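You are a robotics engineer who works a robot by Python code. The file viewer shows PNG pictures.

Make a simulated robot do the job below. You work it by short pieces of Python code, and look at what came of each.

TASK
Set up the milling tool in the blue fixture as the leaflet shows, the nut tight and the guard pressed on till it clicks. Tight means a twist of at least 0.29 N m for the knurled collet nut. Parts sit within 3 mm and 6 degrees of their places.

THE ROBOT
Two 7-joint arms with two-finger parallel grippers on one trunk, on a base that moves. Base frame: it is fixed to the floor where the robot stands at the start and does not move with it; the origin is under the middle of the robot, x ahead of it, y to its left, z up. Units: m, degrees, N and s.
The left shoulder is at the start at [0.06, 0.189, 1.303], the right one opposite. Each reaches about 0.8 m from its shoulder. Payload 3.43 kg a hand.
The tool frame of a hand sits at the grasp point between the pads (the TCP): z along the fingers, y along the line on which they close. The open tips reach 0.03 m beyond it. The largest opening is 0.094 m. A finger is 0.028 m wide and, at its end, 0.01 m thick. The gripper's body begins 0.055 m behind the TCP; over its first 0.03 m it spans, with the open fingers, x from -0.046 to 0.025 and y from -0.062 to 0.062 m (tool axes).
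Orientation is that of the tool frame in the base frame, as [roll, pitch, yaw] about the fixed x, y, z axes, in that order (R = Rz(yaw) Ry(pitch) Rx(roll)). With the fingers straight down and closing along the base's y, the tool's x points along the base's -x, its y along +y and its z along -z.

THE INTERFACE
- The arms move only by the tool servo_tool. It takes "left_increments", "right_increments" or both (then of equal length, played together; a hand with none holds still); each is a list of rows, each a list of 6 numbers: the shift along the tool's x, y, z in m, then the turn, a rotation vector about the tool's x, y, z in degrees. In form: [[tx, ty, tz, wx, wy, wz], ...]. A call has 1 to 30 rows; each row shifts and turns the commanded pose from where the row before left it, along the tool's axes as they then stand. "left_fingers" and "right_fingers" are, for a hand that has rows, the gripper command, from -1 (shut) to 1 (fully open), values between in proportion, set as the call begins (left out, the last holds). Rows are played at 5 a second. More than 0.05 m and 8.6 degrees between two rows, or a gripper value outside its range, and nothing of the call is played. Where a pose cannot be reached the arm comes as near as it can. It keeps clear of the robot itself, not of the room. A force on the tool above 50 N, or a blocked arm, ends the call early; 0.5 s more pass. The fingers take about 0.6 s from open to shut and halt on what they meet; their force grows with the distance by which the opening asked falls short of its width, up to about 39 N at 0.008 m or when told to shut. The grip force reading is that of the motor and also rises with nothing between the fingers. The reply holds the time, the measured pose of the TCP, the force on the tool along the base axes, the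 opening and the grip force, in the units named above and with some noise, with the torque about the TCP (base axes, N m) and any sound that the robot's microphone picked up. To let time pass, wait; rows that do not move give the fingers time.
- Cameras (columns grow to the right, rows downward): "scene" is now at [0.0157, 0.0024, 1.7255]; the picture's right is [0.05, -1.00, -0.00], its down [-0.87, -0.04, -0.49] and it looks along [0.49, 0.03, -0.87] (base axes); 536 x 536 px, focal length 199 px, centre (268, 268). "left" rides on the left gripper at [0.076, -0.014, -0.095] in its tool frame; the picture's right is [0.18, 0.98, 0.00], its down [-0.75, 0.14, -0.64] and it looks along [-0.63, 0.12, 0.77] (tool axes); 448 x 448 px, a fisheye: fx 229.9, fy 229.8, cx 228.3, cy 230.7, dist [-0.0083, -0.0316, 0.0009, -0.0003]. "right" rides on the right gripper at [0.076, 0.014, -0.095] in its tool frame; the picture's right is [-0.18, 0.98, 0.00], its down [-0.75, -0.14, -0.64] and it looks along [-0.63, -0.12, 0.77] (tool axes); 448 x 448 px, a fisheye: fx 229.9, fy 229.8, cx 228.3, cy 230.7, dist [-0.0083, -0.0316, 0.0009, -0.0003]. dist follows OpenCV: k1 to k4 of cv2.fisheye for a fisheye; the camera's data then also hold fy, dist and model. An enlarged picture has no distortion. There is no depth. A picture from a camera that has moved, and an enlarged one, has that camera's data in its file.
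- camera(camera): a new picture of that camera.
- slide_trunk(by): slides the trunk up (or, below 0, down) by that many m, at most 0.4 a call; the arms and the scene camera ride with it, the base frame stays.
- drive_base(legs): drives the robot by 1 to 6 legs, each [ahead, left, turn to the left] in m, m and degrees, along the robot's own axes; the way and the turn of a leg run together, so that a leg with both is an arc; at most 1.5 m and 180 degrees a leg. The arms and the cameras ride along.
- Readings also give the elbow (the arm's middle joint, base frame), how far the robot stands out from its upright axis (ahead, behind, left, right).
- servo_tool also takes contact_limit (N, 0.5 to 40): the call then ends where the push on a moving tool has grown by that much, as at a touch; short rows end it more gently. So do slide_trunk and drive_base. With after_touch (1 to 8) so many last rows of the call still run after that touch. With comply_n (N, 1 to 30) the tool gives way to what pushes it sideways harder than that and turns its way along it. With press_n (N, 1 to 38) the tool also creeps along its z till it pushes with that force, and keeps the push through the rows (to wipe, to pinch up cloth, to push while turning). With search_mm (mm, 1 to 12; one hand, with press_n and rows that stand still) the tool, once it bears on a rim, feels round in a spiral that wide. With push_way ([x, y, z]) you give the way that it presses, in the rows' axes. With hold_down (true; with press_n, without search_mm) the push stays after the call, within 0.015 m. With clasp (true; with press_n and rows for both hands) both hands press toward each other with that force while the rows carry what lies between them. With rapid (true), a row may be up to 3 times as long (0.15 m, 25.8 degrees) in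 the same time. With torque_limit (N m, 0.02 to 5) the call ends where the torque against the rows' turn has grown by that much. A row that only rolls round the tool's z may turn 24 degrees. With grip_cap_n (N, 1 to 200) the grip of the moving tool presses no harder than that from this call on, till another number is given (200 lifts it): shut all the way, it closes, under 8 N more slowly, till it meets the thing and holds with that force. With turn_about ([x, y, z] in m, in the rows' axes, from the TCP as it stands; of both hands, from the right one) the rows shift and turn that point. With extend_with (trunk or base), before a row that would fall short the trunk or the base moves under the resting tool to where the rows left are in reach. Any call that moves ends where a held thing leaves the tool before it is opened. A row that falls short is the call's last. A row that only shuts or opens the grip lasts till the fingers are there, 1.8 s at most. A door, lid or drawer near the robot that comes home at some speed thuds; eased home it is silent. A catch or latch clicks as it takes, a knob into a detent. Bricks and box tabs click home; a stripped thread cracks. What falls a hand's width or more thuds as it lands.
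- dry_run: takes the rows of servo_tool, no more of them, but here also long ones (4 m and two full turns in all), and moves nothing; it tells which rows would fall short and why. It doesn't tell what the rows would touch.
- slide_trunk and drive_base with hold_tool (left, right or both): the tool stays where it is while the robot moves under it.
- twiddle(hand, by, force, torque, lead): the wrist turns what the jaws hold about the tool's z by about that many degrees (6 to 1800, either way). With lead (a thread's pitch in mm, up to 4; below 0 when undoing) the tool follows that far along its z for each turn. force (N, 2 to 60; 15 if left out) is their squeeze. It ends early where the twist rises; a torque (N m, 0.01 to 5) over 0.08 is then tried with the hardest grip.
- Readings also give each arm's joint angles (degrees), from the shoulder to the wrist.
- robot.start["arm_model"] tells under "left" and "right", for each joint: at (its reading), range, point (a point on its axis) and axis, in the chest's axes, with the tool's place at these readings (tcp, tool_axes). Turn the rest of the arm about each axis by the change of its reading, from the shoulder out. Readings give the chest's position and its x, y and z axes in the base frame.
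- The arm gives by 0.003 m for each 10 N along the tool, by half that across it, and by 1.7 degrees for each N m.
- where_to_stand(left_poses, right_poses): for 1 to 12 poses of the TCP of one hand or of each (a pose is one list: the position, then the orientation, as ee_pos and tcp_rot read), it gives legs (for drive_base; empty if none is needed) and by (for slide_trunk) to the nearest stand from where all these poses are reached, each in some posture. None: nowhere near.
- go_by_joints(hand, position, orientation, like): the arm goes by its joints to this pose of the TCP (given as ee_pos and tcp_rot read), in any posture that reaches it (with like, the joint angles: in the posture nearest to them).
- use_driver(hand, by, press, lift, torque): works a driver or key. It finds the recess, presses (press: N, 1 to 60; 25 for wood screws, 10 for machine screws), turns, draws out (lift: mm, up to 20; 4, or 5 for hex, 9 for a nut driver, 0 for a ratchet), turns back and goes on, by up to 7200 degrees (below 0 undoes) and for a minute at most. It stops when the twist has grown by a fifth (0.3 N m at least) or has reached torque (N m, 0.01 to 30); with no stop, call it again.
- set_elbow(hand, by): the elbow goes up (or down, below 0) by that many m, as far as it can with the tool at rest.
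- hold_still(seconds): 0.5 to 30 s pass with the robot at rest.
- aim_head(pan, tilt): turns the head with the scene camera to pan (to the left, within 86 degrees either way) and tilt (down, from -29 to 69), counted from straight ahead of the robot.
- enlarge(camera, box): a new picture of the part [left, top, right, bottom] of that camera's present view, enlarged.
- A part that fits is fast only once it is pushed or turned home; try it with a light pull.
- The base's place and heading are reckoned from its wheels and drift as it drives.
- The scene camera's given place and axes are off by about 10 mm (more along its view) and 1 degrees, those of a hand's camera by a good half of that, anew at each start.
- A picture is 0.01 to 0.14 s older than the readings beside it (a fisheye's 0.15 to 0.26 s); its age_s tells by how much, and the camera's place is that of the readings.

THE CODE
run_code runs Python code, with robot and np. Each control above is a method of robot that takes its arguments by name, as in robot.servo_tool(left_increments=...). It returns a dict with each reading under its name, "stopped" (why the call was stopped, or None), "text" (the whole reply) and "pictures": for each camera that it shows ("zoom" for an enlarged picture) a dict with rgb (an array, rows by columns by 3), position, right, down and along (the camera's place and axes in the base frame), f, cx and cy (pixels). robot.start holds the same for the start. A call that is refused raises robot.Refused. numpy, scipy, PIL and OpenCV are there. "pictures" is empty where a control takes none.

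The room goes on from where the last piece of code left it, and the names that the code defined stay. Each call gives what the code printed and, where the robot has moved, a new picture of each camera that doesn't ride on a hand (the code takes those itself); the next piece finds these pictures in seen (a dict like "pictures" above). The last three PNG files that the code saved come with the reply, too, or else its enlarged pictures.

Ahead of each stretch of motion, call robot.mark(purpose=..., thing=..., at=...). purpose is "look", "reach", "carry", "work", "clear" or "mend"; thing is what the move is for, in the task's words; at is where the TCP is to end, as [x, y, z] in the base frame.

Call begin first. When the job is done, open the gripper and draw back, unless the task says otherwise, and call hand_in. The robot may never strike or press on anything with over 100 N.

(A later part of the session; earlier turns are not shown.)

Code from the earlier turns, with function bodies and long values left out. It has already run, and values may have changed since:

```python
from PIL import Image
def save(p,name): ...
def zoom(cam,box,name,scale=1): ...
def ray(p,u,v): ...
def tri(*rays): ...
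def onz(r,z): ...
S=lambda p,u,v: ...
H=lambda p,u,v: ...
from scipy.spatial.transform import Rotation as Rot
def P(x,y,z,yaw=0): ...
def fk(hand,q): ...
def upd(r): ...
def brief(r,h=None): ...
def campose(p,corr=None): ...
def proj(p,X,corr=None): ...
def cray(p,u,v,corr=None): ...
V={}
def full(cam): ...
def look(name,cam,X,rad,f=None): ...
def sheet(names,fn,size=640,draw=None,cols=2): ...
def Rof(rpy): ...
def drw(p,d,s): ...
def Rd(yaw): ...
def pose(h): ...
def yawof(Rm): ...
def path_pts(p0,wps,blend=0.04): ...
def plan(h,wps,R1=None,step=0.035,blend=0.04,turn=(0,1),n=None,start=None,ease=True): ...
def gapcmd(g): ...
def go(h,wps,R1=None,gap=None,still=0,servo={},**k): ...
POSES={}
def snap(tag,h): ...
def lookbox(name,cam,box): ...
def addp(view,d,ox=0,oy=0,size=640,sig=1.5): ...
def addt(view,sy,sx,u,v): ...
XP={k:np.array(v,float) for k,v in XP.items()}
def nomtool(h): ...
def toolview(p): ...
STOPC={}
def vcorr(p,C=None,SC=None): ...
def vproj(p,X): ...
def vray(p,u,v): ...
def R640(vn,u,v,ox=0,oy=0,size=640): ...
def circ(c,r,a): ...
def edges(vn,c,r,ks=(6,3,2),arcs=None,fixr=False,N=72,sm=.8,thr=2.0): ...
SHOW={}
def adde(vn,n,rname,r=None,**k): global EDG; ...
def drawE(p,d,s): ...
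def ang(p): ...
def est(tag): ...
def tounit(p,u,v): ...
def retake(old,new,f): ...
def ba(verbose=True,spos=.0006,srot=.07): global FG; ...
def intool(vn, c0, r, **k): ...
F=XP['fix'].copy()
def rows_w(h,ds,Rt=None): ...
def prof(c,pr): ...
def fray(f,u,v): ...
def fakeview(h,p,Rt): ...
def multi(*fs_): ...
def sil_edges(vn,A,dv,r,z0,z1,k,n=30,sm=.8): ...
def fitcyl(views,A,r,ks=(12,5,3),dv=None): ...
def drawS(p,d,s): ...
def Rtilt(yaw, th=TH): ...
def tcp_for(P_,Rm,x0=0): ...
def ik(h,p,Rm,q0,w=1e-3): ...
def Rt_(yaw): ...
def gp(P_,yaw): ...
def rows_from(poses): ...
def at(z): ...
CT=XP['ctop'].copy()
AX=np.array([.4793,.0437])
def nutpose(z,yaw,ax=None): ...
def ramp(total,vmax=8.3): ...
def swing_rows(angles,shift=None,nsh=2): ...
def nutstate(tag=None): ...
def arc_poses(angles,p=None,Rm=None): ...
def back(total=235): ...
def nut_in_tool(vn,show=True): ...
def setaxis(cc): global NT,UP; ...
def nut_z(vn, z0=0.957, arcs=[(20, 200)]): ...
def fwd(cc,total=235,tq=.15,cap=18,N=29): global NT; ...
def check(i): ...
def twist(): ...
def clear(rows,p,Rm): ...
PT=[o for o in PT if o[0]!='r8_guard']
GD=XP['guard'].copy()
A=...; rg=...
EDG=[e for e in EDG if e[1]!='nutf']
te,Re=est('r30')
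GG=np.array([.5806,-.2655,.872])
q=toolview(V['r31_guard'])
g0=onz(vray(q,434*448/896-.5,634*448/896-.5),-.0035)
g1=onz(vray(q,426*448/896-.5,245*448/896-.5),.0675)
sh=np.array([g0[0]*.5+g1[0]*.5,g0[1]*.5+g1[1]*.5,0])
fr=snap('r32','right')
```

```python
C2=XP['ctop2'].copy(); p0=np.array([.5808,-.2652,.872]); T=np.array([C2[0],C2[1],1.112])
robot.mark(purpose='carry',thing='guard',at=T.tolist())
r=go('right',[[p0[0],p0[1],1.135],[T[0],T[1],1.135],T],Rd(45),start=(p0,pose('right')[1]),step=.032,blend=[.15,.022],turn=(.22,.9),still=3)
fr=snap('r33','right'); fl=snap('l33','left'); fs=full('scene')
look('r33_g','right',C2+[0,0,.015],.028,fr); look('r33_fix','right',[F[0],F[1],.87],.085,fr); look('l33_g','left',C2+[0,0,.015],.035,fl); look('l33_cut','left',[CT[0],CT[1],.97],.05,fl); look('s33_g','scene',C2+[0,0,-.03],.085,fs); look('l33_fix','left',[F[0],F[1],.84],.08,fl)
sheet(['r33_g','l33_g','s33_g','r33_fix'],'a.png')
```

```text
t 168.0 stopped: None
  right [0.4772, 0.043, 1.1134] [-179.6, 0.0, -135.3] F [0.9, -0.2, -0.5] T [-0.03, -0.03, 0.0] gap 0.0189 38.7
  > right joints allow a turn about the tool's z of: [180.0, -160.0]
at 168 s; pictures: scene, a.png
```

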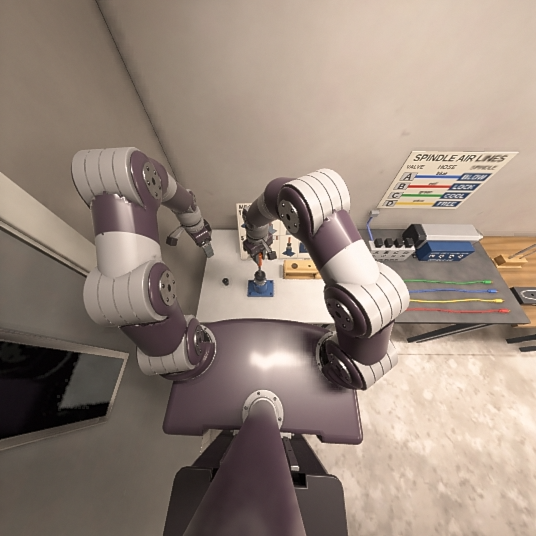

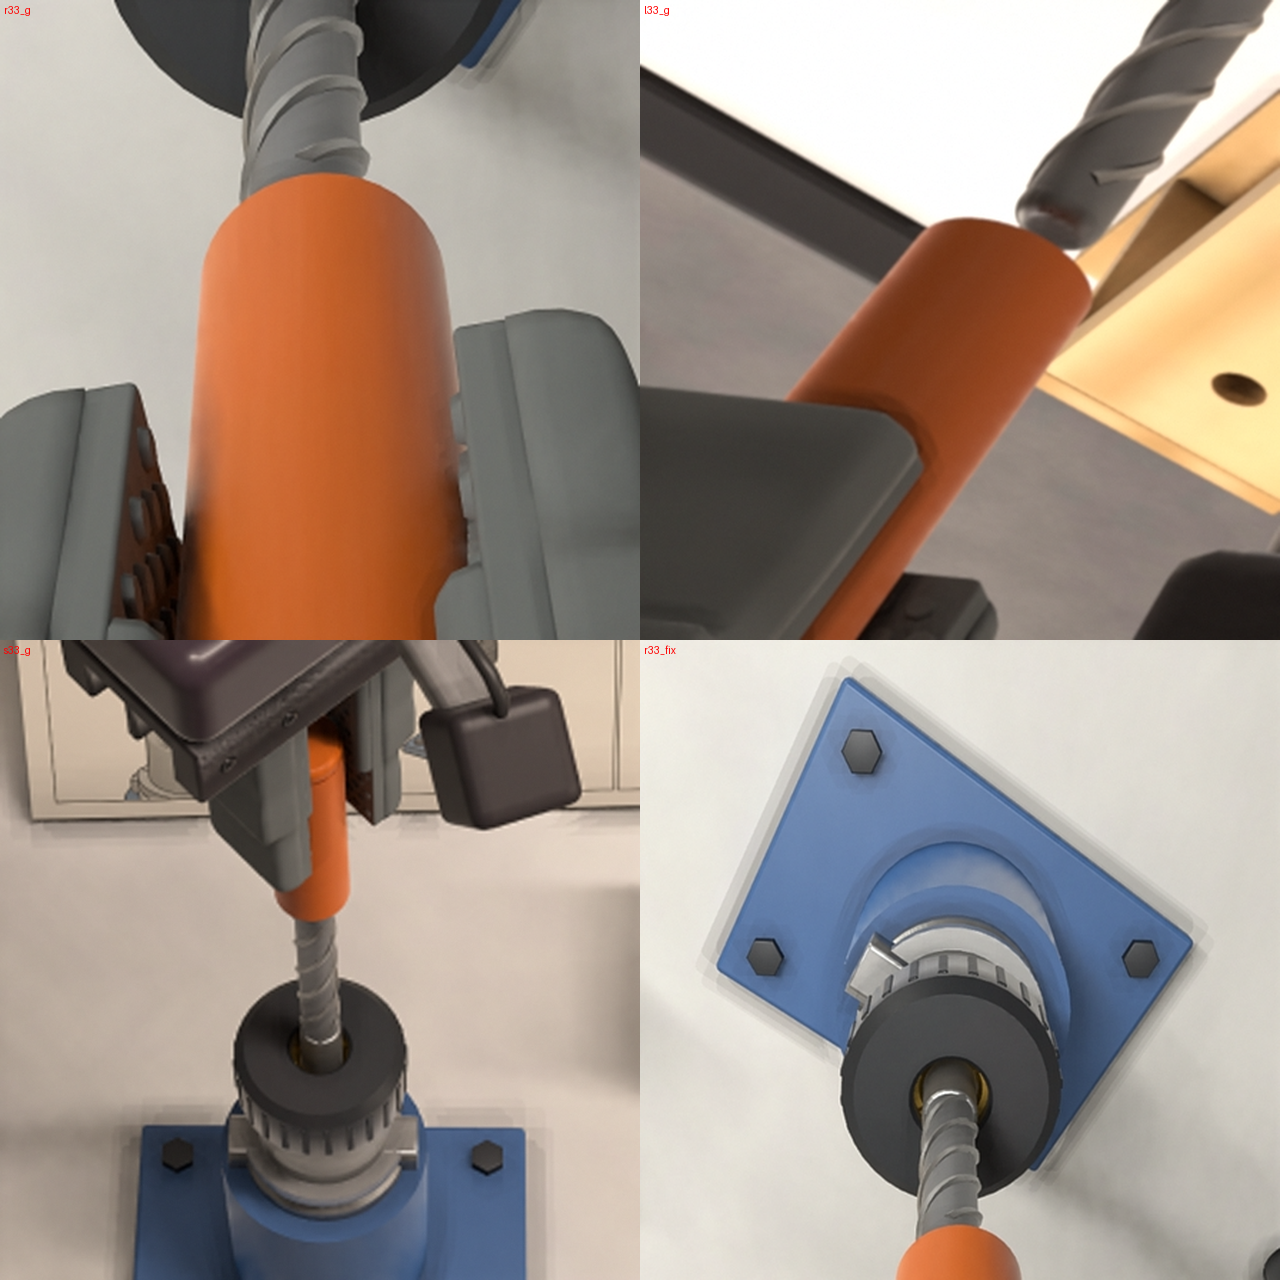

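```python
addp('r33_fix',dict(bNR=(861,752),bFR=(765,958),bNL=(1140,959)),ox=640,oy=640,sig=2)
addp('s33_g',dict(bFL=(177,1153),bFR=(487,1156)),oy=640)
addp('l33_g',dict(ctop2=(1048,228)),ox=640,sig=4)
adde('r33_fix','nutf','nutt',ks=(8,3,2),thr=.6); adde('l33_cut','nutf','nutt',ks=(8,3,2),thr=.6); adde('l33_fix','fix','fixo',arcs=[(0,200)],ks=(8,3,2))
ba(verbose=['ctop2','nutf'])
look('r33_c','right',C2+[0,0,-.04],.022,fr); look('l33_c','left',C2+[0,0,-.035],.04,fl)
Ag,dg,rg=fitcyl([('r33_g',1.048,1.075),('l33_g',1.047,1.066),('s33_g',1.047,1.056)],[C2[0],C2[1],1.044],.01,ks=(14,5,3))
Ac,dc,rc=fitcyl([('r33_c',.975,1.02),('r33_g',1.0,1.02),('l33_g',1.005,1.032),('l33_c',.975,1.032),('s33_g',.975,1.025)],[C2[0],C2[1],1.036],.0052,ks=(8,4,3))
print('guard mouth - tip',(Ag-Ac)*1000,'tip by points',XP['ctop2'],'nut',XP['nutf'])
sheet(['r33_g','l33_g','s33_g','r33_c'],'a.png',draw=multi(drawS,prof(Ag,[(rg,0)]),prof(Ac,[(rc,0)])))
```

```text
r33_fix nutt d [ 0.6 -0.7] r 22.96 38 / 72
l33_cut nutt d [ 0.4 -1.5] r 22.08 57 / 72
l33_fix fixo d [ 0.5 -1.5] r 32.08 38 / 40
cost 246.7 n 3681 worst [('r1_fix', 'nut', 3.1), ('r30_cut', 'black', 2.7), ('r0_fix', 'fixi', 2.6), ('r0_fix', 'kL', 2.3), ('r33_fix', 'bNL', 2.1)]
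  ctop2 [0.4782 0.0416 1.0377] [0.4 0.5 1. ]
  nutf [0.4788 0.0428 0.9547] [0.3 0.2 0.9]
 rad {'fixo': 31.89, 'fixi': 17.42, 'holdi': 16.15, 'brassi': 7.25, 'nutt': 22.12, 'brasso': 13.49, 'chole': 6.83} fg [0.0138 0.0296 0.001 ]
  left [-2.2 -5.7 -4.1] [-0.09 -0.09  0.07] sd [0.2 0.5 0.9] [0.07 0.06 0.05]
  right [-3.  -2.1 -0. ] [ 0.38 -0.71 -0.05] sd [0.2 0.5 0.8] [0.06 0.06 0.05]
  scene [  9.3   3.9 -11.4] [-0.37  0.5   0.12] sd [1.3 1.3 1.4] [0.08 0.08 0.07]
 stops {'l0': [-0.6, -0.5, 2.4], 'l10': [-0.4, -0.2, -0.4], 'l12': [0.2, 0.4, -0.4], 'l15': [-0.0, 1.2, -0.3], 'l16': [0.5, 0.3, -0.1], 'l17': [0.4, -0.1, -0.3], 'l18': [0.8, 0.0, 0.0], 'l2': [0.4, -0.1, 0.1], 'l30': [0.4, -0.2, -0.5], 'l33': [0.4, -0.4, 0.0], 'l4': [-0.1, 0.2, 0.3], 'l7': [0.3, 0.9, 0.6], 'l9': [-0.2, -0.8, 0.5], 'r0': [-0.1, 0.3, 2.1], 'r1': [-0.2, -1.8, 0.2], 'r11': [0.8, -0.4, -0.2], 'r13': [0.2, -0.8, -0.6], 'r14': [1.5, 1.1, -0.1], 'r3': [-0.6, -0.1, -1.6], 'r30': [-0.6, 0.4, -0.3], 'r33': [0.7, -2.4, 6.3], 'r5': [-0.0, 0.4, -1.1], 'r8': [0.2, 0.0, 0.2], 'r9': [-0.7, -0.4, -0.1], 's0': [0.0, 0.0, -0.0], 's10': [0.0, 0.0, -0.0], 's30': [0.1, 0.3, 0.1], 's33': [0.0, 0.0, 0.0], 's4': [-0.0, -0.2, -0.1], 's5': [-0.0, 0.1, 0.1], 's6': [-0.0, 0.1, -0.0], 's7': [-0.1, -0.1, 0.0], 's8': [-0.0, -0.3, -0.1], 's9': [0.1, -0.0, 0.0]}
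axis [0.4767 0.0423 1.044 ] lean deg [1.   1.73] r 9.82 [(58, 0.57), (53, 0.44), (51, 0.68)]
axis [0.4782 0.0414 1.036 ] lean deg [-0.05 -0.36] r 5.4 [(49, 0.77), (51, 0.87), (44, 0.11), (47, 0.24), (43, 1.59)]
guard mouth - tip [-1.5499  0.8239  8.    ] tip by points [0.4782 0.0416 1.0377] nut [0.4788 0.0428 0.9547]
at 168 s; pictures: a.png
```

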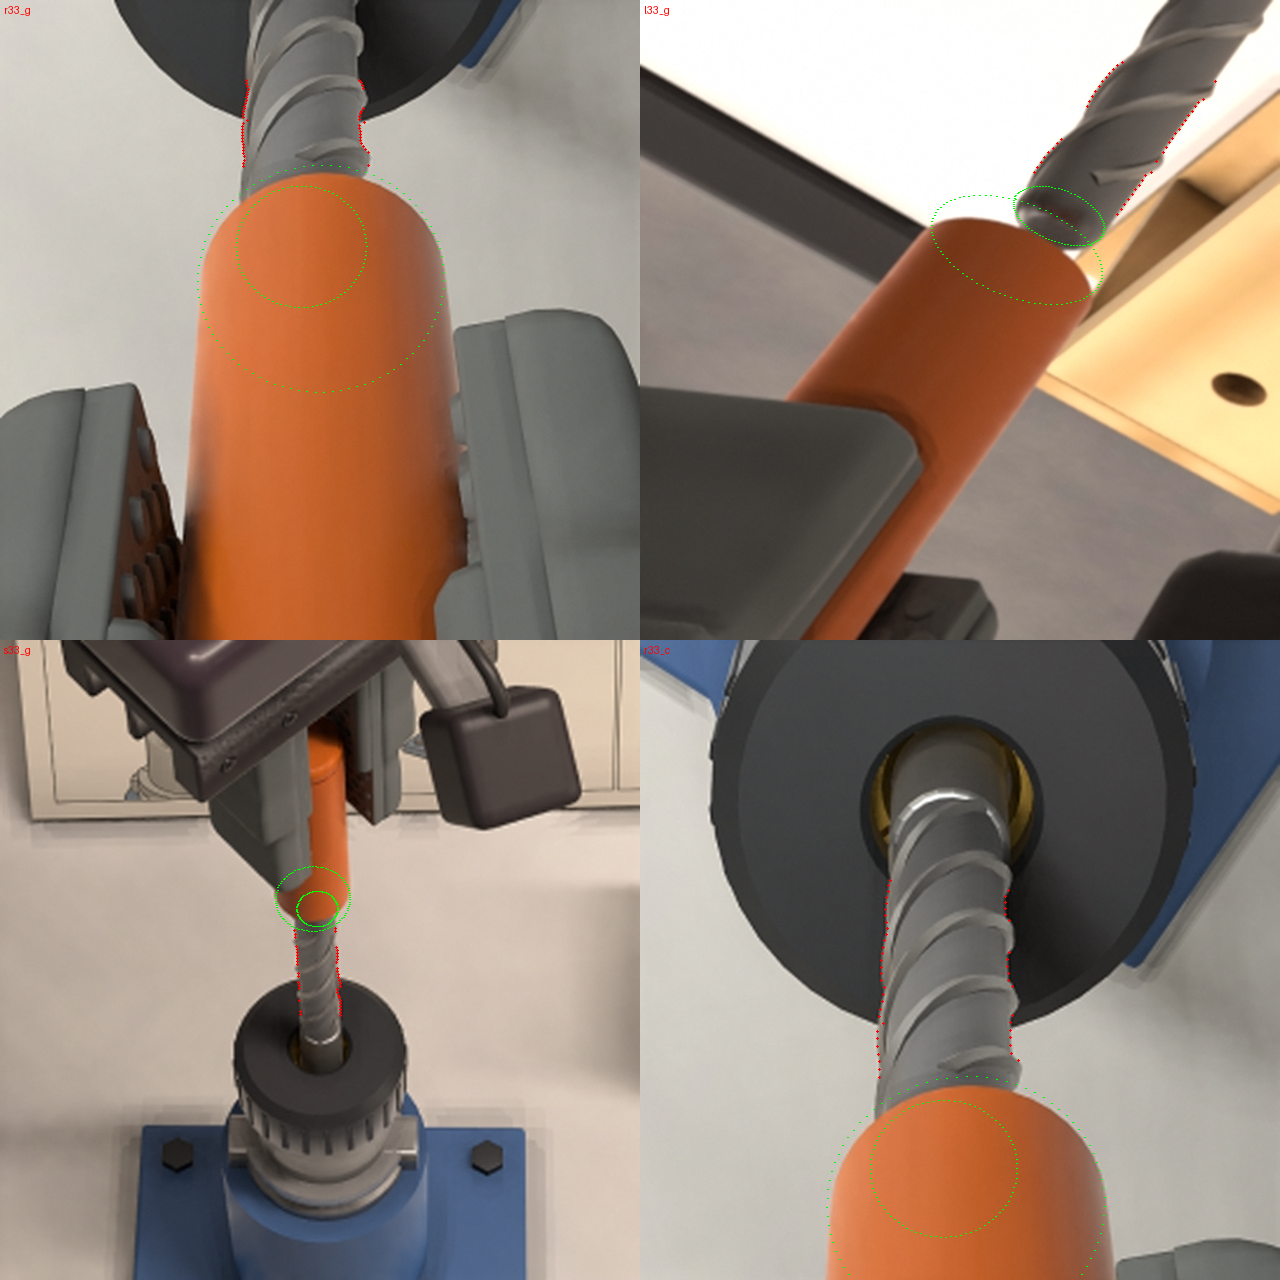

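```python
EDG=[e for e in EDG if not(e[0]=='r33_fix')and not(e[0]=='s30_cut' and e[1]=='nutf')]; STOPC['r33']=np.zeros(6)
ba(verbose=False)
adde('r33_fix','nutf','nutt',ks=(3,2,2),thr=.6); adde('r33_fix','fix','fixo',ks=(4,2),arcs=[(130,220)]); adde('r33_c','nutf','nutt',ks=(5,3,2),thr=.6)
ba(verbose=['ctop2','nutf'])
Ag,dg,rg=fitcyl([('r33_g',1.050,1.078),('l33_g',1.049,1.068),('s33_g',1.049,1.058)],[Ag[0],Ag[1],1.047],.01,ks=(10,5,3)); S1={k:SHOW[k] for k in('r33_g','l33_g','s33_g')}
Ac,dc,rc=fitcyl([('r33_c',.975,1.02),('r33_g',1.0,1.02),('l33_g',1.005,1.032),('l33_c',.975,1.032),('s33_g',.975,1.025)],[Ac[0],Ac[1],1.036],.0053,ks=(8,4,3))
for k in S1: SHOW[k]=np.vstack([SHOW[k],S1[k]])
print('guard mouth - tip',(Ag-Ac)*1000,'tip by points',XP['ctop2'],'nut',XP['nutf'])
te,Re=est('r33'); print(te,POSES['r33'][0],'tool z',-Re[:,2],'mouth in tool',Re.T@(Ag-te)*1000)
sheet(['r33_g','l33_g','s33_g','r33_c'],'a.png',draw=multi(drawS,drawE,prof(Ag,[(rg,0)]),prof(Ac,[(rc,0)])))
```

```text
r33_fix nutt d [ 0.2 -0.1] r 21.99 58 / 72
r33_fix fixo d [ 0.2 -0.1] r 32.03 17 / 18
r33_c nutt d [ 0.2 -0.1] r 21.97 45 / 72
cost 201.8 n 3724 worst [('r0_fix', 'fixi', 2.6), ('r30_cut', 'black', 2.6), ('r0_fix', 'kL', 2.4), ('r1_fix', 'nut', 2.3), ('s0_hold', 'rB', 2.0)]
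  ctop2 [0.4784 0.0417 1.0373] [0.4 0.5 1. ]
  nutf [0.4789 0.0429 0.9542] [0.3 0.2 0.9]
 rad {'fixo': 31.91, 'fixi': 17.43, 'holdi': 16.15, 'brassi': 7.25, 'nutt': 22.01, 'brasso': 13.49, 'chole': 6.84} fg [0.0138 0.0296 0.001 ]
  left [-2.2 -5.7 -3.7] [-0.07 -0.1   0.08] sd [0.2 0.5 0.9] [0.07 0.06 0.05]
  right [-2.9 -2.2  0. ] [ 0.36 -0.74 -0.07] sd [0.2 0.5 0.8] [0.06 0.05 0.05]
  scene [  9.1   3.9 -11.7] [-0.37  0.51  0.13] sd [1.3 1.4 1.4] [0.08 0.08 0.07]
 stops {'l0': [-0.4, -0.4, 2.1], 'l10': [-0.4, -0.2, -0.5], 'l12': [0.1, 0.2, -0.3], 'l15': [-0.0, 1.2, 0.1], 'l16': [0.5, 0.3, -0.1], 'l17': [0.4, -0.2, -0.3], 'l18': [0.8, -0.1, -0.0], 'l2': [0.5, -0.2, -0.1], 'l30': [0.2, -0.3, -0.1], 'l33': [0.2, -0.6, 0.3], 'l4': [-0.0, 0.1, 0.2], 'l7': [0.4, 0.7, 0.5], 'l9': [-0.3, -0.9, 0.6], 'r0': [-0.2, 0.3, 2.1], 'r1': [-0.3, -1.9, 0.3], 'r11': [0.9, -0.5, -0.2], 'r13': [0.2, -0.9, -0.6], 'r14': [1.6, 1.2, -0.1], 'r3': [-0.7, -0.2, -1.5], 'r30': [-0.4, 0.3, -0.0], 'r33': [0.6, 0.4, 0.1], 'r5': [-0.0, 0.2, -1.1], 'r8': [0.1, -0.1, 0.2], 'r9': [-0.8, -0.4, -0.1], 's0': [0.0, 0.1, 0.0], 's10': [0.0, 0.0, -0.0], 's30': [0.1, 0.2, -0.1], 's33': [0.0, 0.0, 0.0], 's4': [-0.0, -0.1, -0.1], 's5': [-0.0, 0.1, 0.1], 's6': [-0.0, 0.1, -0.0], 's7': [-0.1, -0.1, 0.0], 's8': [-0.0, -0.2, -0.0], 's9': [0.1, -0.0, 0.0]}
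axis [0.477  0.0428 1.047 ] lean deg [-0.54  0.17] r 9.96 [(60, 0.18), (40, 0.17), (40, 1.24)]
axis [0.4782 0.0414 1.036 ] lean deg [-0.05 -0.4 ] r 5.47 [(49, 0.64), (53, 0.47), (42, 0.15), (46, 0.29), (35, 1.39)]
guard mouth - tip [-1.2103  1.359  11.    ] tip by points [0.4784 0.0417 1.0373] nut [0.4789 0.0429 0.9542]
[0.477  0.0432 1.1131] [0.4772 0.043  1.1134] tool z [-0.0061  0.0023  1.    ] mouth in tool [ 0.4394  0.1099 66.0797]
at 168 s; pictures: a.png
```

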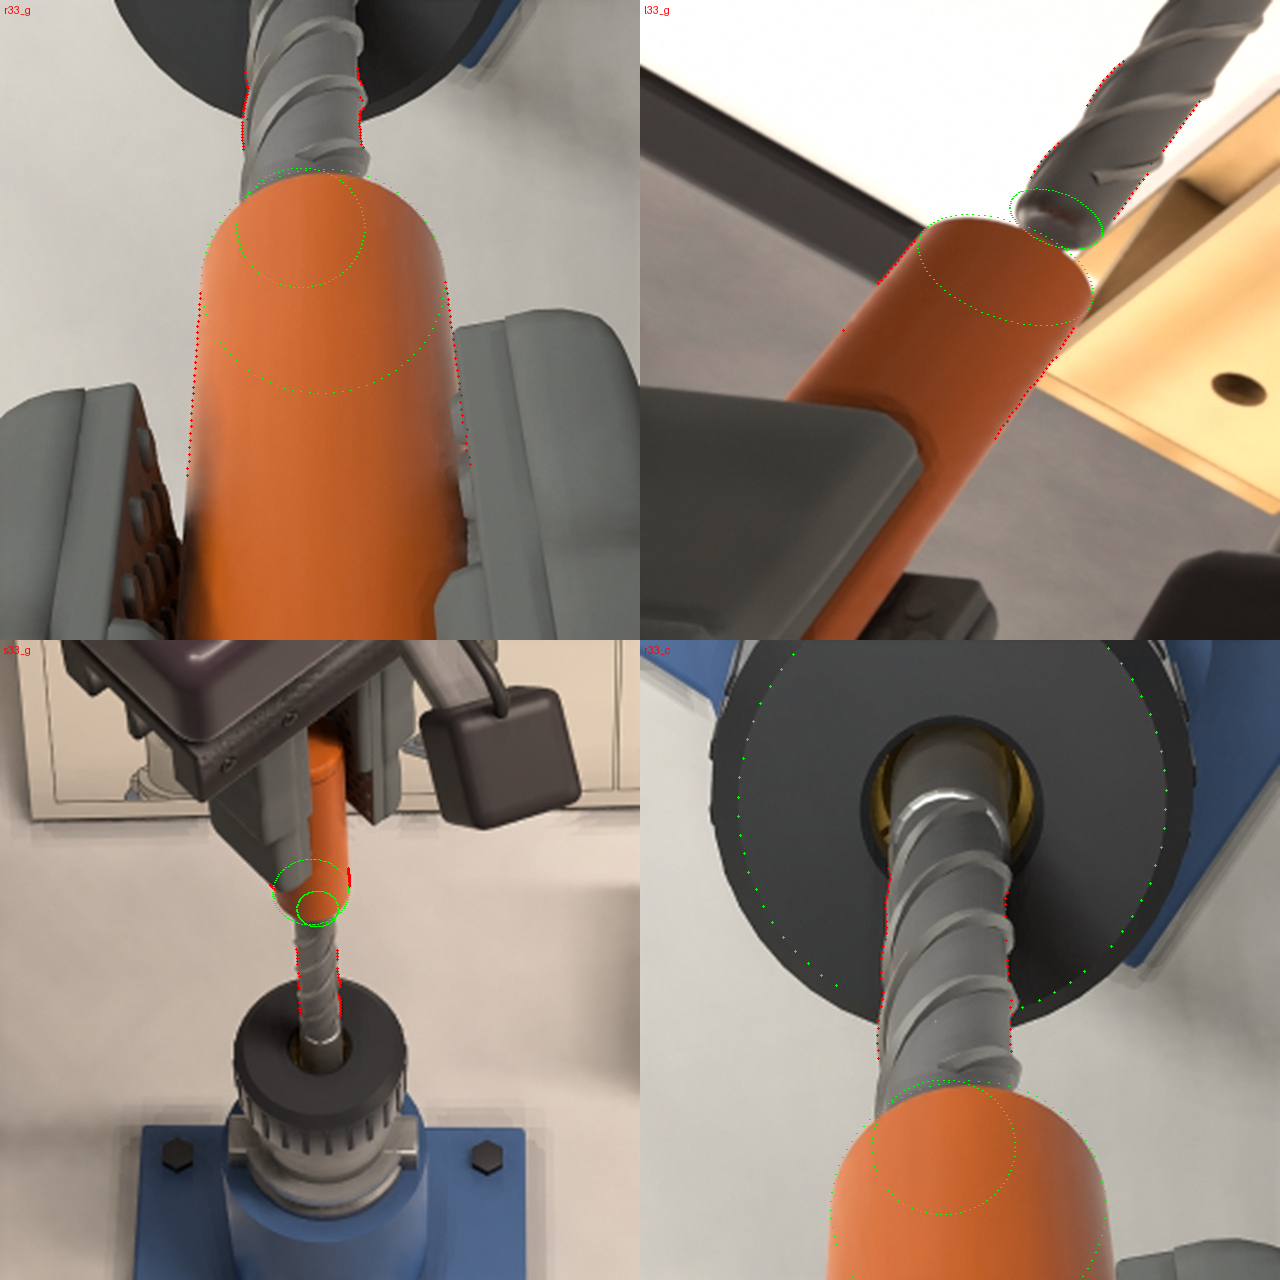

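```python
lean_g=np.radians([-.45,.15]); lean_c=np.radians([-.2,-.5]); dl=lean_c-lean_g
rv=np.array([-dl[1],dl[0],0]); R2=Rot.from_rotvec(rv).as_matrix()@Re; mt=Re.T@(Ag-te)
tipxy=(Ac[:2]+XP['ctop2'][:2])/2; ax=np.r_[lean_c,1]
def gpose(z,w=1):
    Rm=Rot.from_rotvec(rv*w).as_matrix()@Re; m=np.r_[tipxy,1.0365]+ax*(z-1.0365); m[:2]=m[:2]*w+Ag[:2]*(1-w); return m-Rm@mt,Rm
zs=[1.0415,1.039,1.036,1.033,1.028,1.02,1.012,1.004,.996,.988,.982,.978,.975,.973,.971,.969,.967]
ps=[(te,Re),gpose(1.0455,.6),gpose(1.0435)]+[gpose(z) for z in zs]
robot.mark(purpose='carry',thing='guard',at=gpose(.972)[0].tolist())
r=brief(robot.servo_tool(right_increments=rows_from(ps),contact_limit=5),'right')
print('mouth z',(pose('right')[0]+pose('right')[1]@mt))
fr=snap('r34','right'); fl=snap('l34','left')
look('l34_g','left',[CT[0],CT[1],.99],.06,fl); look('r34_g','right',[CT[0],CT[1],1.0],.05,fr)
sheet(['l34_g','r34_g'],'a.png')
```

```text
t 172.7 stopped: stopped in row 18 (right hand): the force on the tool changed by as much as was asked; the commanded pose now lies on the row's line, as far along as the tool got
  right [0.4786, 0.0412, 1.0402] [179.7, 0.4, -135.0] F [0.2, -0.5, 0.3] T [-0.02, 0.0, -0.04] gap 0.0189 39.2
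  > right joints allow a turn about the tool's z of: [180.0, -160.0]
  > stopped in row 18 (right hand): the force on the tool changed by as much as was asked; the commanded pose now lies on the row's line, as far along as the tool got
mouth z [0.4783 0.0415 0.9741]
at 173 s; pictures: scene, a.png
```

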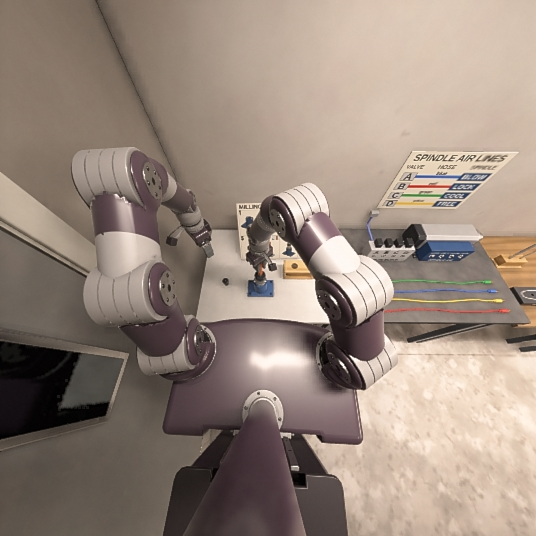

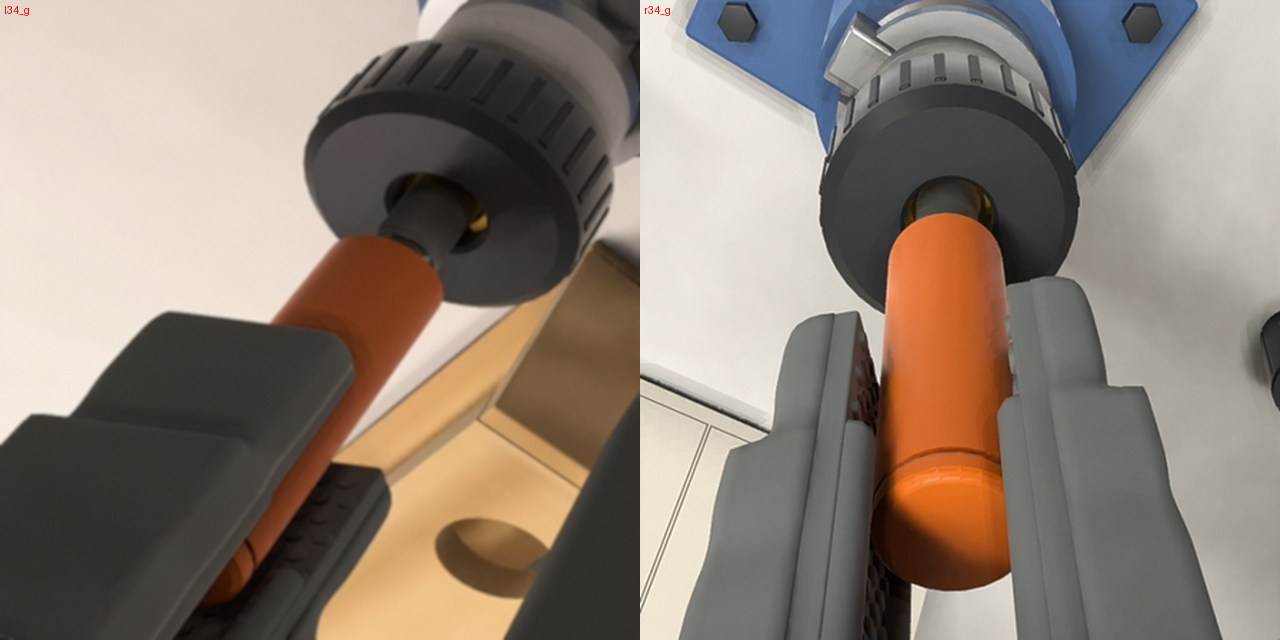

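```python
robot.mark(purpose='work',thing='guard',at=(pose('right')[0]-[0,0,.005]).tolist())
r=brief(robot.servo_tool(right_increments=[[0,0,.001,0,0,0]]*14,contact_limit=26),'right')
print('mouth z',(pose('right')[0]+pose('right')[1]@mt))
fr=snap('r35','right'); fl=snap('l35','left')
look('l35_g','left',[CT[0],CT[1],.99],.06,fl); look('r35_g','right',[CT[0],CT[1],1.0],.05,fr)
sheet(['l35_g','r35_g'],'a.png')
```

```text
t 175.9 stopped: stopped in row 13 (right hand): the force on the tool changed by as much as was asked; the commanded pose now lies on the row's line, as far along as the tool got
  right [0.4795, 0.0425, 1.0375] [179.6, 0.3, -135.0] F [-1.7, 0.0, 2.1] T [0.06, 0.1, 0.04] gap 0.0189 39.0
  > right joints allow a turn about the tool's z of: [180.0, -160.0]
  > heard: snap
  > stopped in row 13 (right hand): the force on the tool changed by as much as was asked; the commanded pose now lies on the row's line, as far along as the tool got
mouth z [0.479  0.0428 0.9714]
at 176 s; pictures: scene, a.png
```

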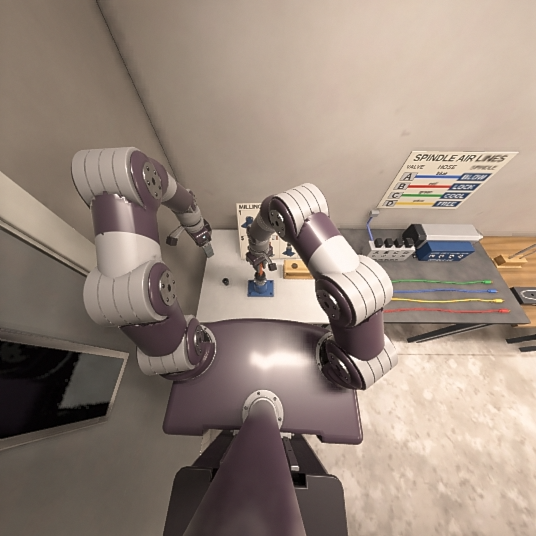

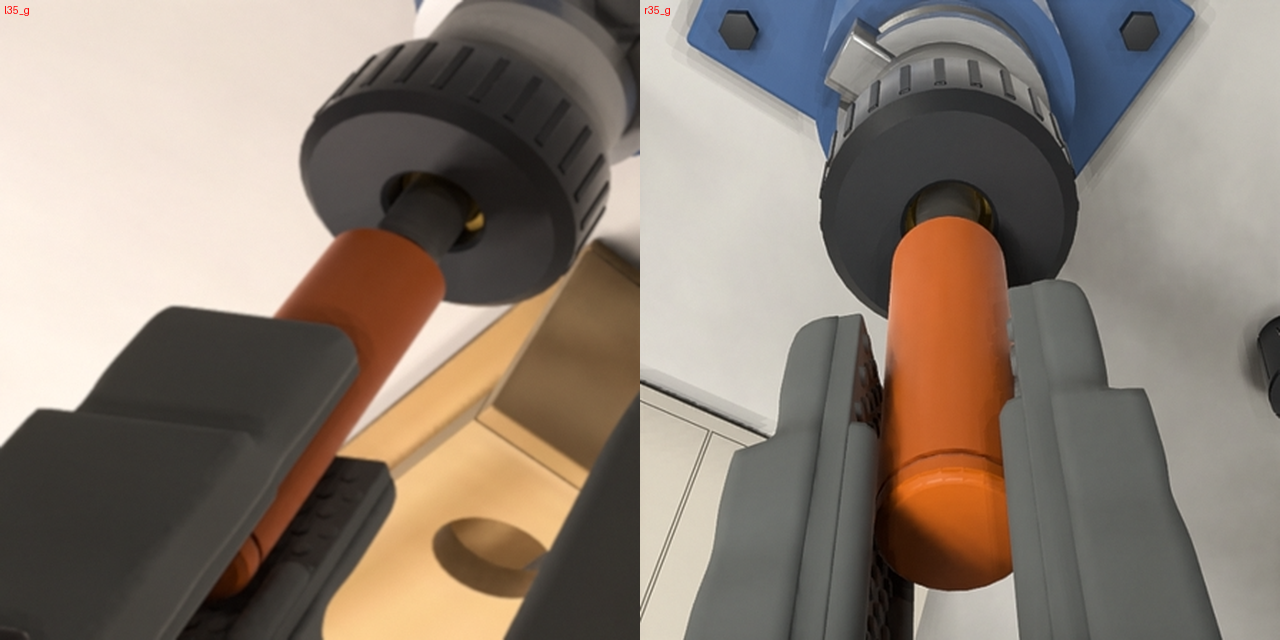

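```python
robot.mark(purpose='work',thing='guard',at=(pose('right')[0]+[0,0,.001]).tolist())
r=brief(robot.servo_tool(right_increments=[[0,0,-.0008,0,0,0]]*2+[[0]*6]*3),'right')
print([l for l in r['text'].split('\n') if 'mean' in l]); print('mouth z',(pose('right')[0]+pose('right')[1]@mt))
```

```text
t 176.9 stopped: None
  right [0.479, 0.0416, 1.0384] [179.3, 0.6, -135.1] F [-0.3, 2.2, -1.2] T [0.15, 0.11, -0.02] gap 0.0189 39.0
  > right joints allow a turn about the tool's z of: [180.0, -160.0]
['left_mean force: [-0.07, -0.07, -0.18]', 'right_mean force: [-1.26, 1.55, -0.9]']
mouth z [0.4785 0.0424 0.9723]
at 177 s; pictures: scene
```

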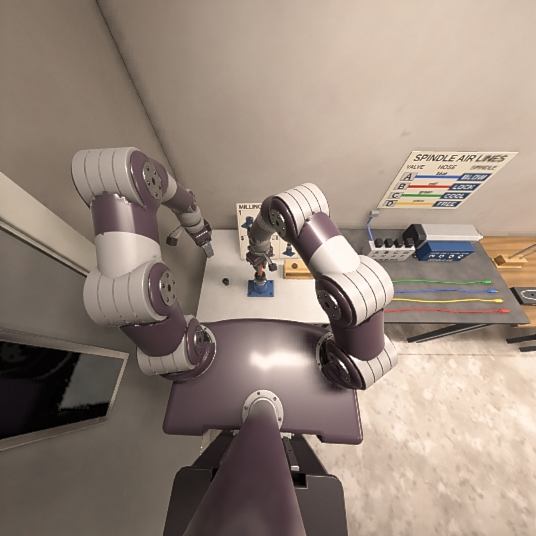

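```python
r=brief(robot.servo_tool(right_increments=[[0,0,-.0009,0,0,0]]+[[0]*6]*3),'right')
print([l for l in r['text'].split('\n') if 'mean' in l]); print('mouth z',(pose('right')[0]+pose('right')[1]@mt))
```

```text
t 177.8 stopped: None
  right [0.4787, 0.0418, 1.04] [179.3, 0.7, -135.1] F [-0.7, 2.7, -1.8] T [0.23, 0.1, 0.01] gap 0.0189 38.3
  > right joints allow a turn about the tool's z of: [180.0, -160.0]
['left_mean force: [-0.08, 0.23, -0.14]', 'right_mean force: [-0.71, 2.61, -1.55]']
mouth z [0.4783 0.0427 0.9739]
at 178 s; pictures: scene
```

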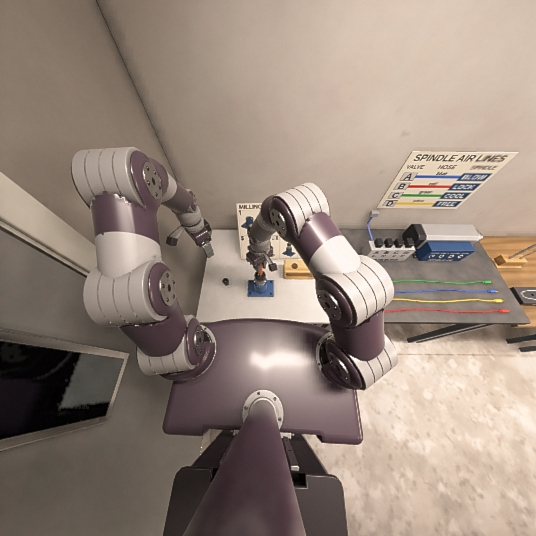

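```python
fr=snap('r36','right'); fl=snap('l36','left')
look('l36_g','left',[CT[0],CT[1],.99],.06,fl); look('r36_g','right',[CT[0],CT[1],1.0],.05,fr)
def crop(vn,c,hw=.022,size=600):
    p=V[vn]; uv=proj(p,c)[0]; s=p['f']*hw/np.linalg.norm(p['position']-np.array(c))*1.5
    return np.array(Image.fromarray(p['rgb']).transform((size,size),Image.EXTENT,(uv[0]-s,uv[1]-s,uv[0]+s,uv[1]+s),Image.BICUBIC))
cN=[CT[0],CT[1],.962]
Image.fromarray(np.hstack([crop(v,cN) for v in('l34_g','l35_g','l36_g')])).save('a.png')
look('l36_z','left',cN,.018,fl); look('s36_z','scene',[CT[0],CT[1],.96],.05); sheet(['l36_z','s36_z','l36_g','r36_g'],'b.png')
for vn in('l34_g','l35_g','l36_g'):
    c,r_,E,N=edges(vn,XP['nutf'],.022,ks=(8,3,2),thr=.6,fixr=True); t=campose(V[vn])[0]; az=np.degrees(np.arctan2(*(t-c)[1::-1]))
    c2,r2,E2,N=edges(vn,[c[0],c[1],.9725],.0097,ks=(10,4,2),arcs=[(az-60,az+60)],fixr=True)
    w=c[:2]-t[:2];D=np.linalg.norm(w);w/=D; print(vn,c,len(E),'mouth z',.9725+((c2-c)[:2]@w)*(t[2]-.9725)/D,len(E2))
```

```text
l34_g [0.4789 0.0415 0.9542] 49 mouth z 0.9751885406611901 24
l35_g [0.4781 0.0409 0.9542] 48 mouth z 0.9734506189998565 24
l36_g [0.479  0.0415 0.9542] 47 mouth z 0.9746313854936731 24
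at 178 s; pictures: a.png, b.png
```

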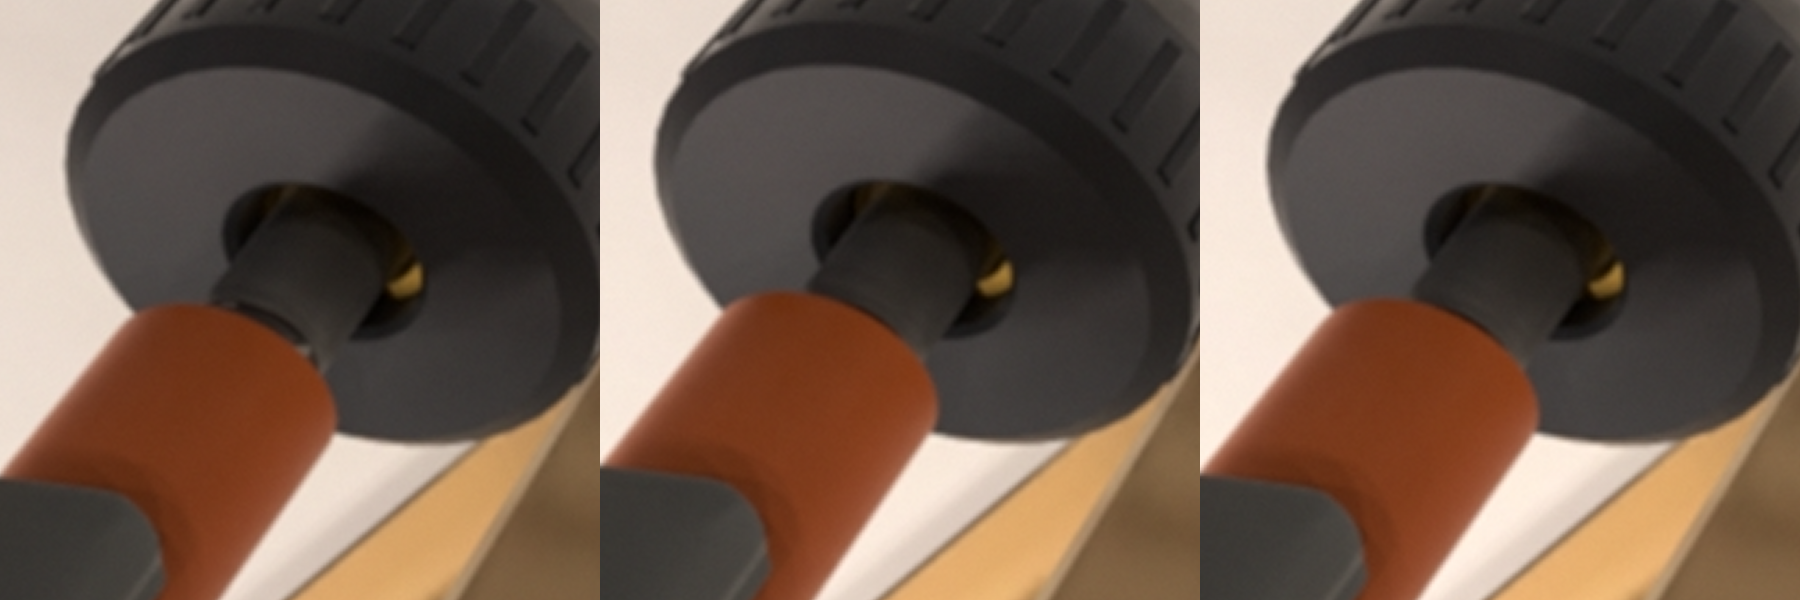

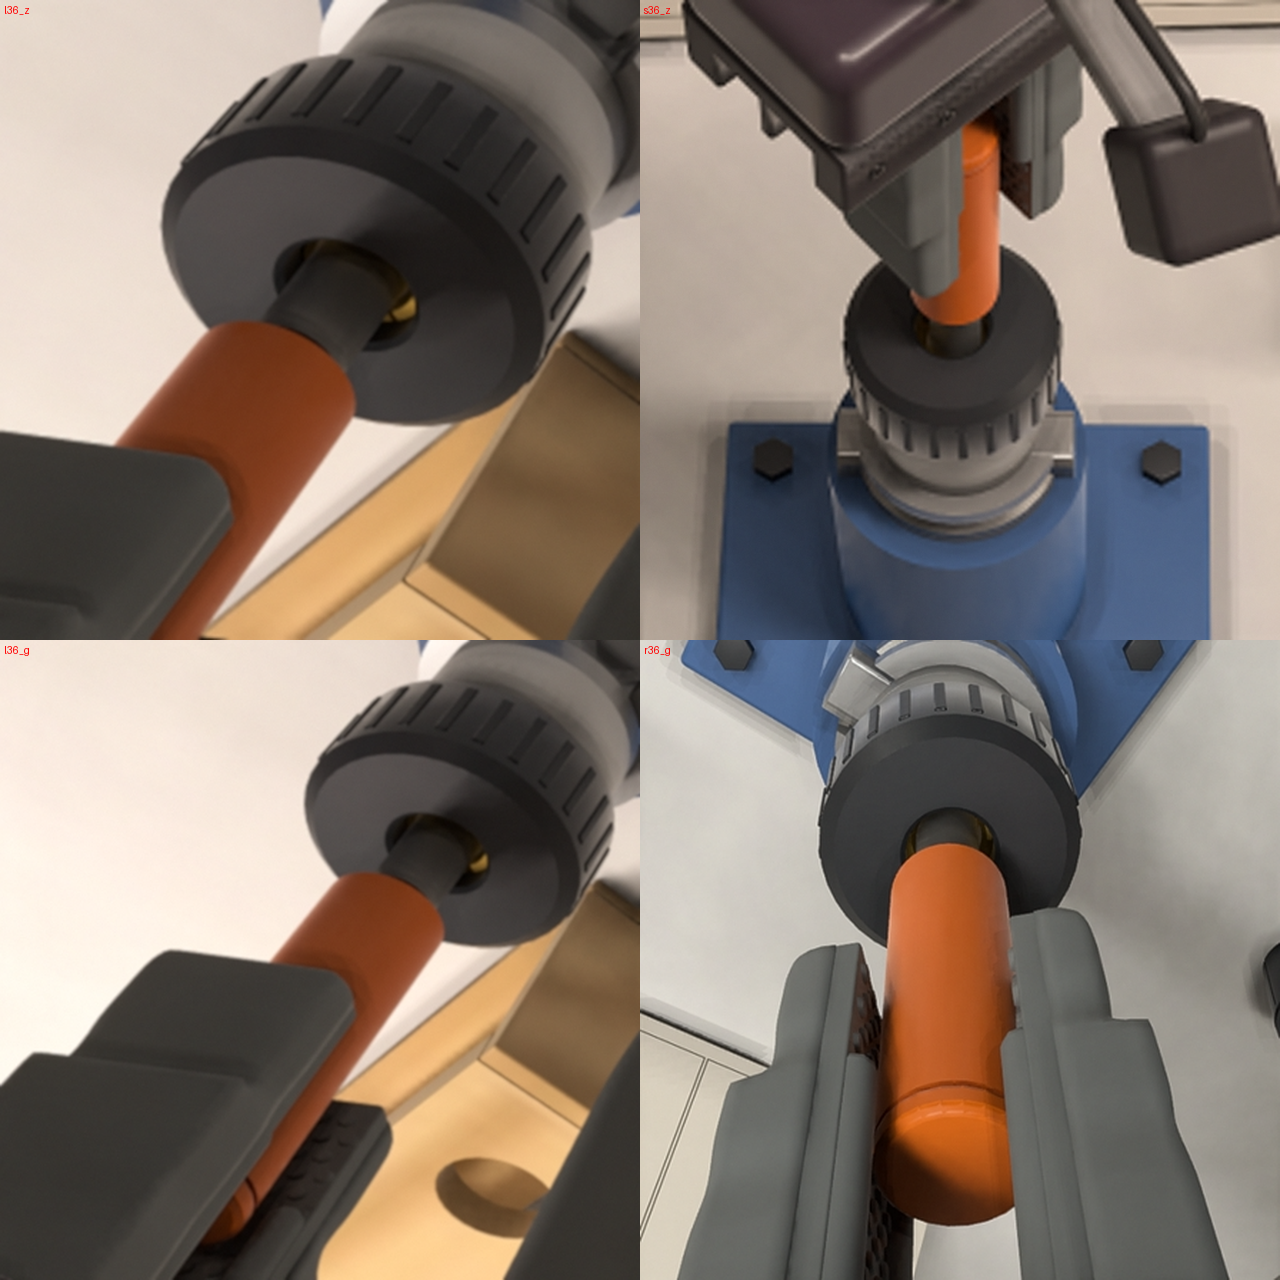

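```python
robot.mark(purpose='work',thing='guard',at=(pose('right')[0]-[0,0,.002]).tolist())
ds=[[-.0001,.0002,-.001]]*2+[[0,0,-.001]]*2+[[0,0,0]]*3
r=brief(robot.servo_tool(right_increments=rows_w('right',ds),contact_limit=15),'right')
print([l for l in r['text'].split('\n') if 'mean' in l]); print('mouth z',(pose('right')[0]+pose('right')[1]@mt))
fl=snap('l37','left'); look('l37_g','left',[CT[0],CT[1],.99],.06,fl)
def mouthz(vn):
    c,r_,E,N=edges(vn,XP['nutf'],.022,ks=(8,3,2),thr=.6,fixr=True); t=campose(V[vn])[0]; az=np.degrees(np.arctan2(*(t-c)[1::-1]))
    c2,r2,E2,N=edges(vn,[c[0],c[1],.9725],.0097,ks=(10,4,2),arcs=[(az-60,az+60)],fixr=True)
    w=c[:2]-t[:2];D=np.linalg.norm(w);w/=D; print(vn,c,len(E),'mouth z',.9725+((c2-c)[:2]@w)*(t[2]-.9725)/D,len(E2))
mouthz('l37_g')
Image.fromarray(np.hstack([crop(v,cN) for v in('l35_g','l36_g','l37_g')])).save('a.png')
```

```text
t 179.4 stopped: None
  right [0.4792, 0.0426, 1.039] [179.5, 0.6, -135.2] F [-0.3, 0.3, 4.1] T [0.01, 0.07, -0.02] gap 0.0189 39.0
  > right joints allow a turn about the tool's z of: [180.0, -160.0]
['left_mean force: [0.17, 0.23, 0.28]', 'right_mean force: [-1.16, 0.36, 4.46]']
mouth z [0.4789 0.0433 0.9729]
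l37_g [0.479  0.0415 0.9542] 47 mouth z 0.9734682183622166 24
at 179 s; pictures: scene, a.png
```

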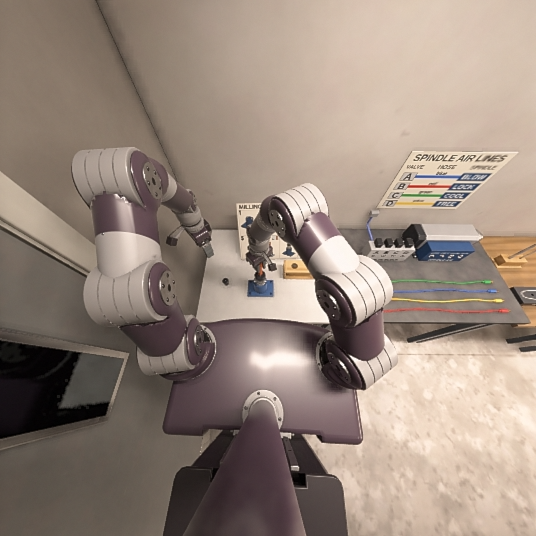

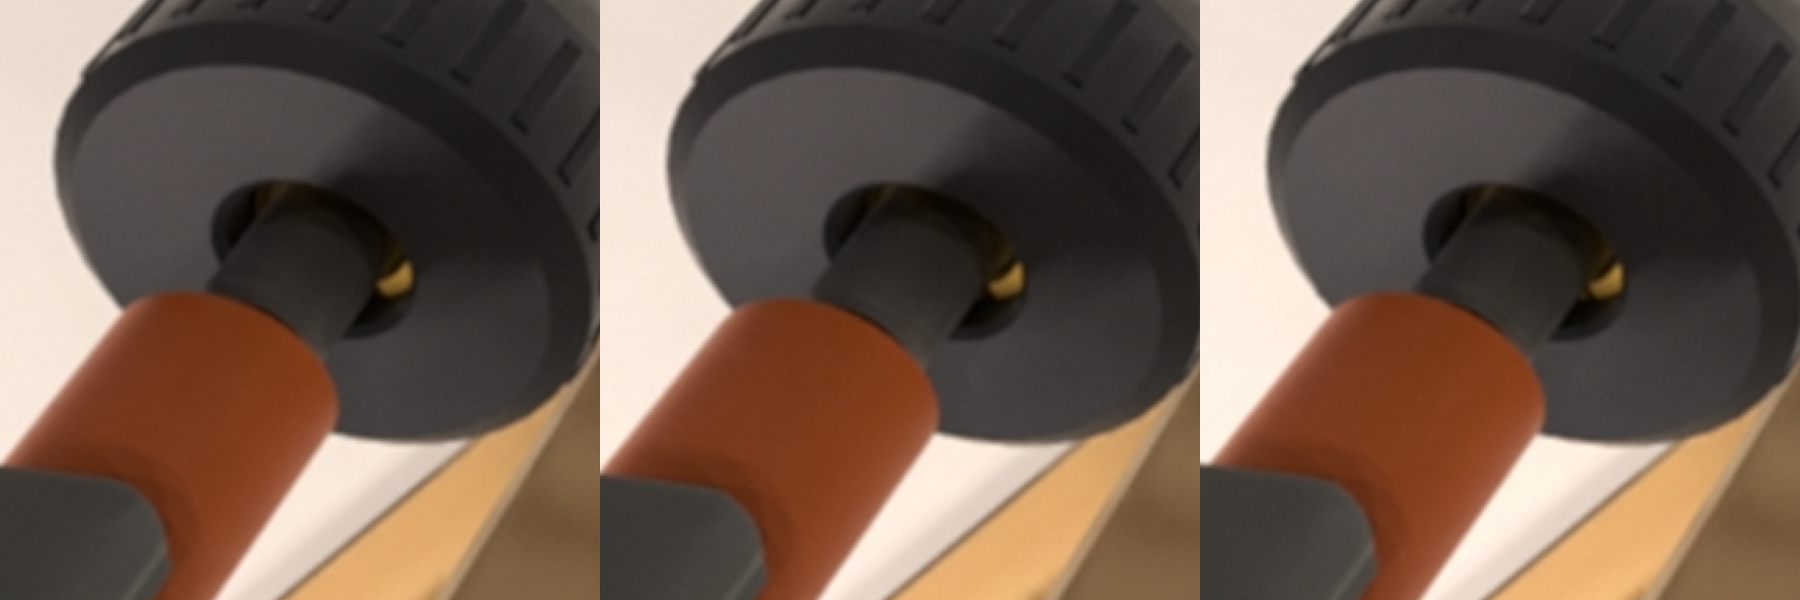

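```python
p0,Rt=pose('right'); PR=np.array([.52,-.17,1.12])
robot.mark(purpose='clear',thing='guard',at=PR.tolist())
rows=[[0]*6]*2+plan('right',[[p0[0],p0[1],1.125],PR],Rd(45),start=(p0,Rt),step=.03,blend=.03)+[[0]*6]*2
r=brief(robot.servo_tool(right_increments=rows,right_fingers=gapcmd(.07)),'right')
fl=snap('l38','left'); fr=snap('r38','right'); fs=full('scene')
look('l38_g','left',[CT[0],CT[1],.97],.085,fl); look('r38_g','right',[CT[0],CT[1],.96],.085,fr); look('s38_g','scene',[CT[0],CT[1],.93],.11,fs); lookbox('s38_all','scene',[190,195,340,335])
mouthz('l38_g')
print('black',onz(R640('s38_all',(226-190)/150*640,(281-195+5)/150*640),.839))
sheet(['l38_g','r38_g','s38_g','s38_all'],'a.png')
```

```text
t 184.7 stopped: None
  right [0.5203, -0.1705, 1.118] [-180.0, -0.1, -134.9] F [-0.3, 0.1, 0.6] T [-0.01, -0.04, -0.02] gap 0.0706 0.1
  > right joints allow a turn about the tool's z of: [210.0, -130.0]
l38_g [0.4791 0.042  0.9542] 51 mouth z 0.9726674338974979 24
black [0.4957 0.2167 0.839 ]
at 185 s; pictures: scene, a.png
```

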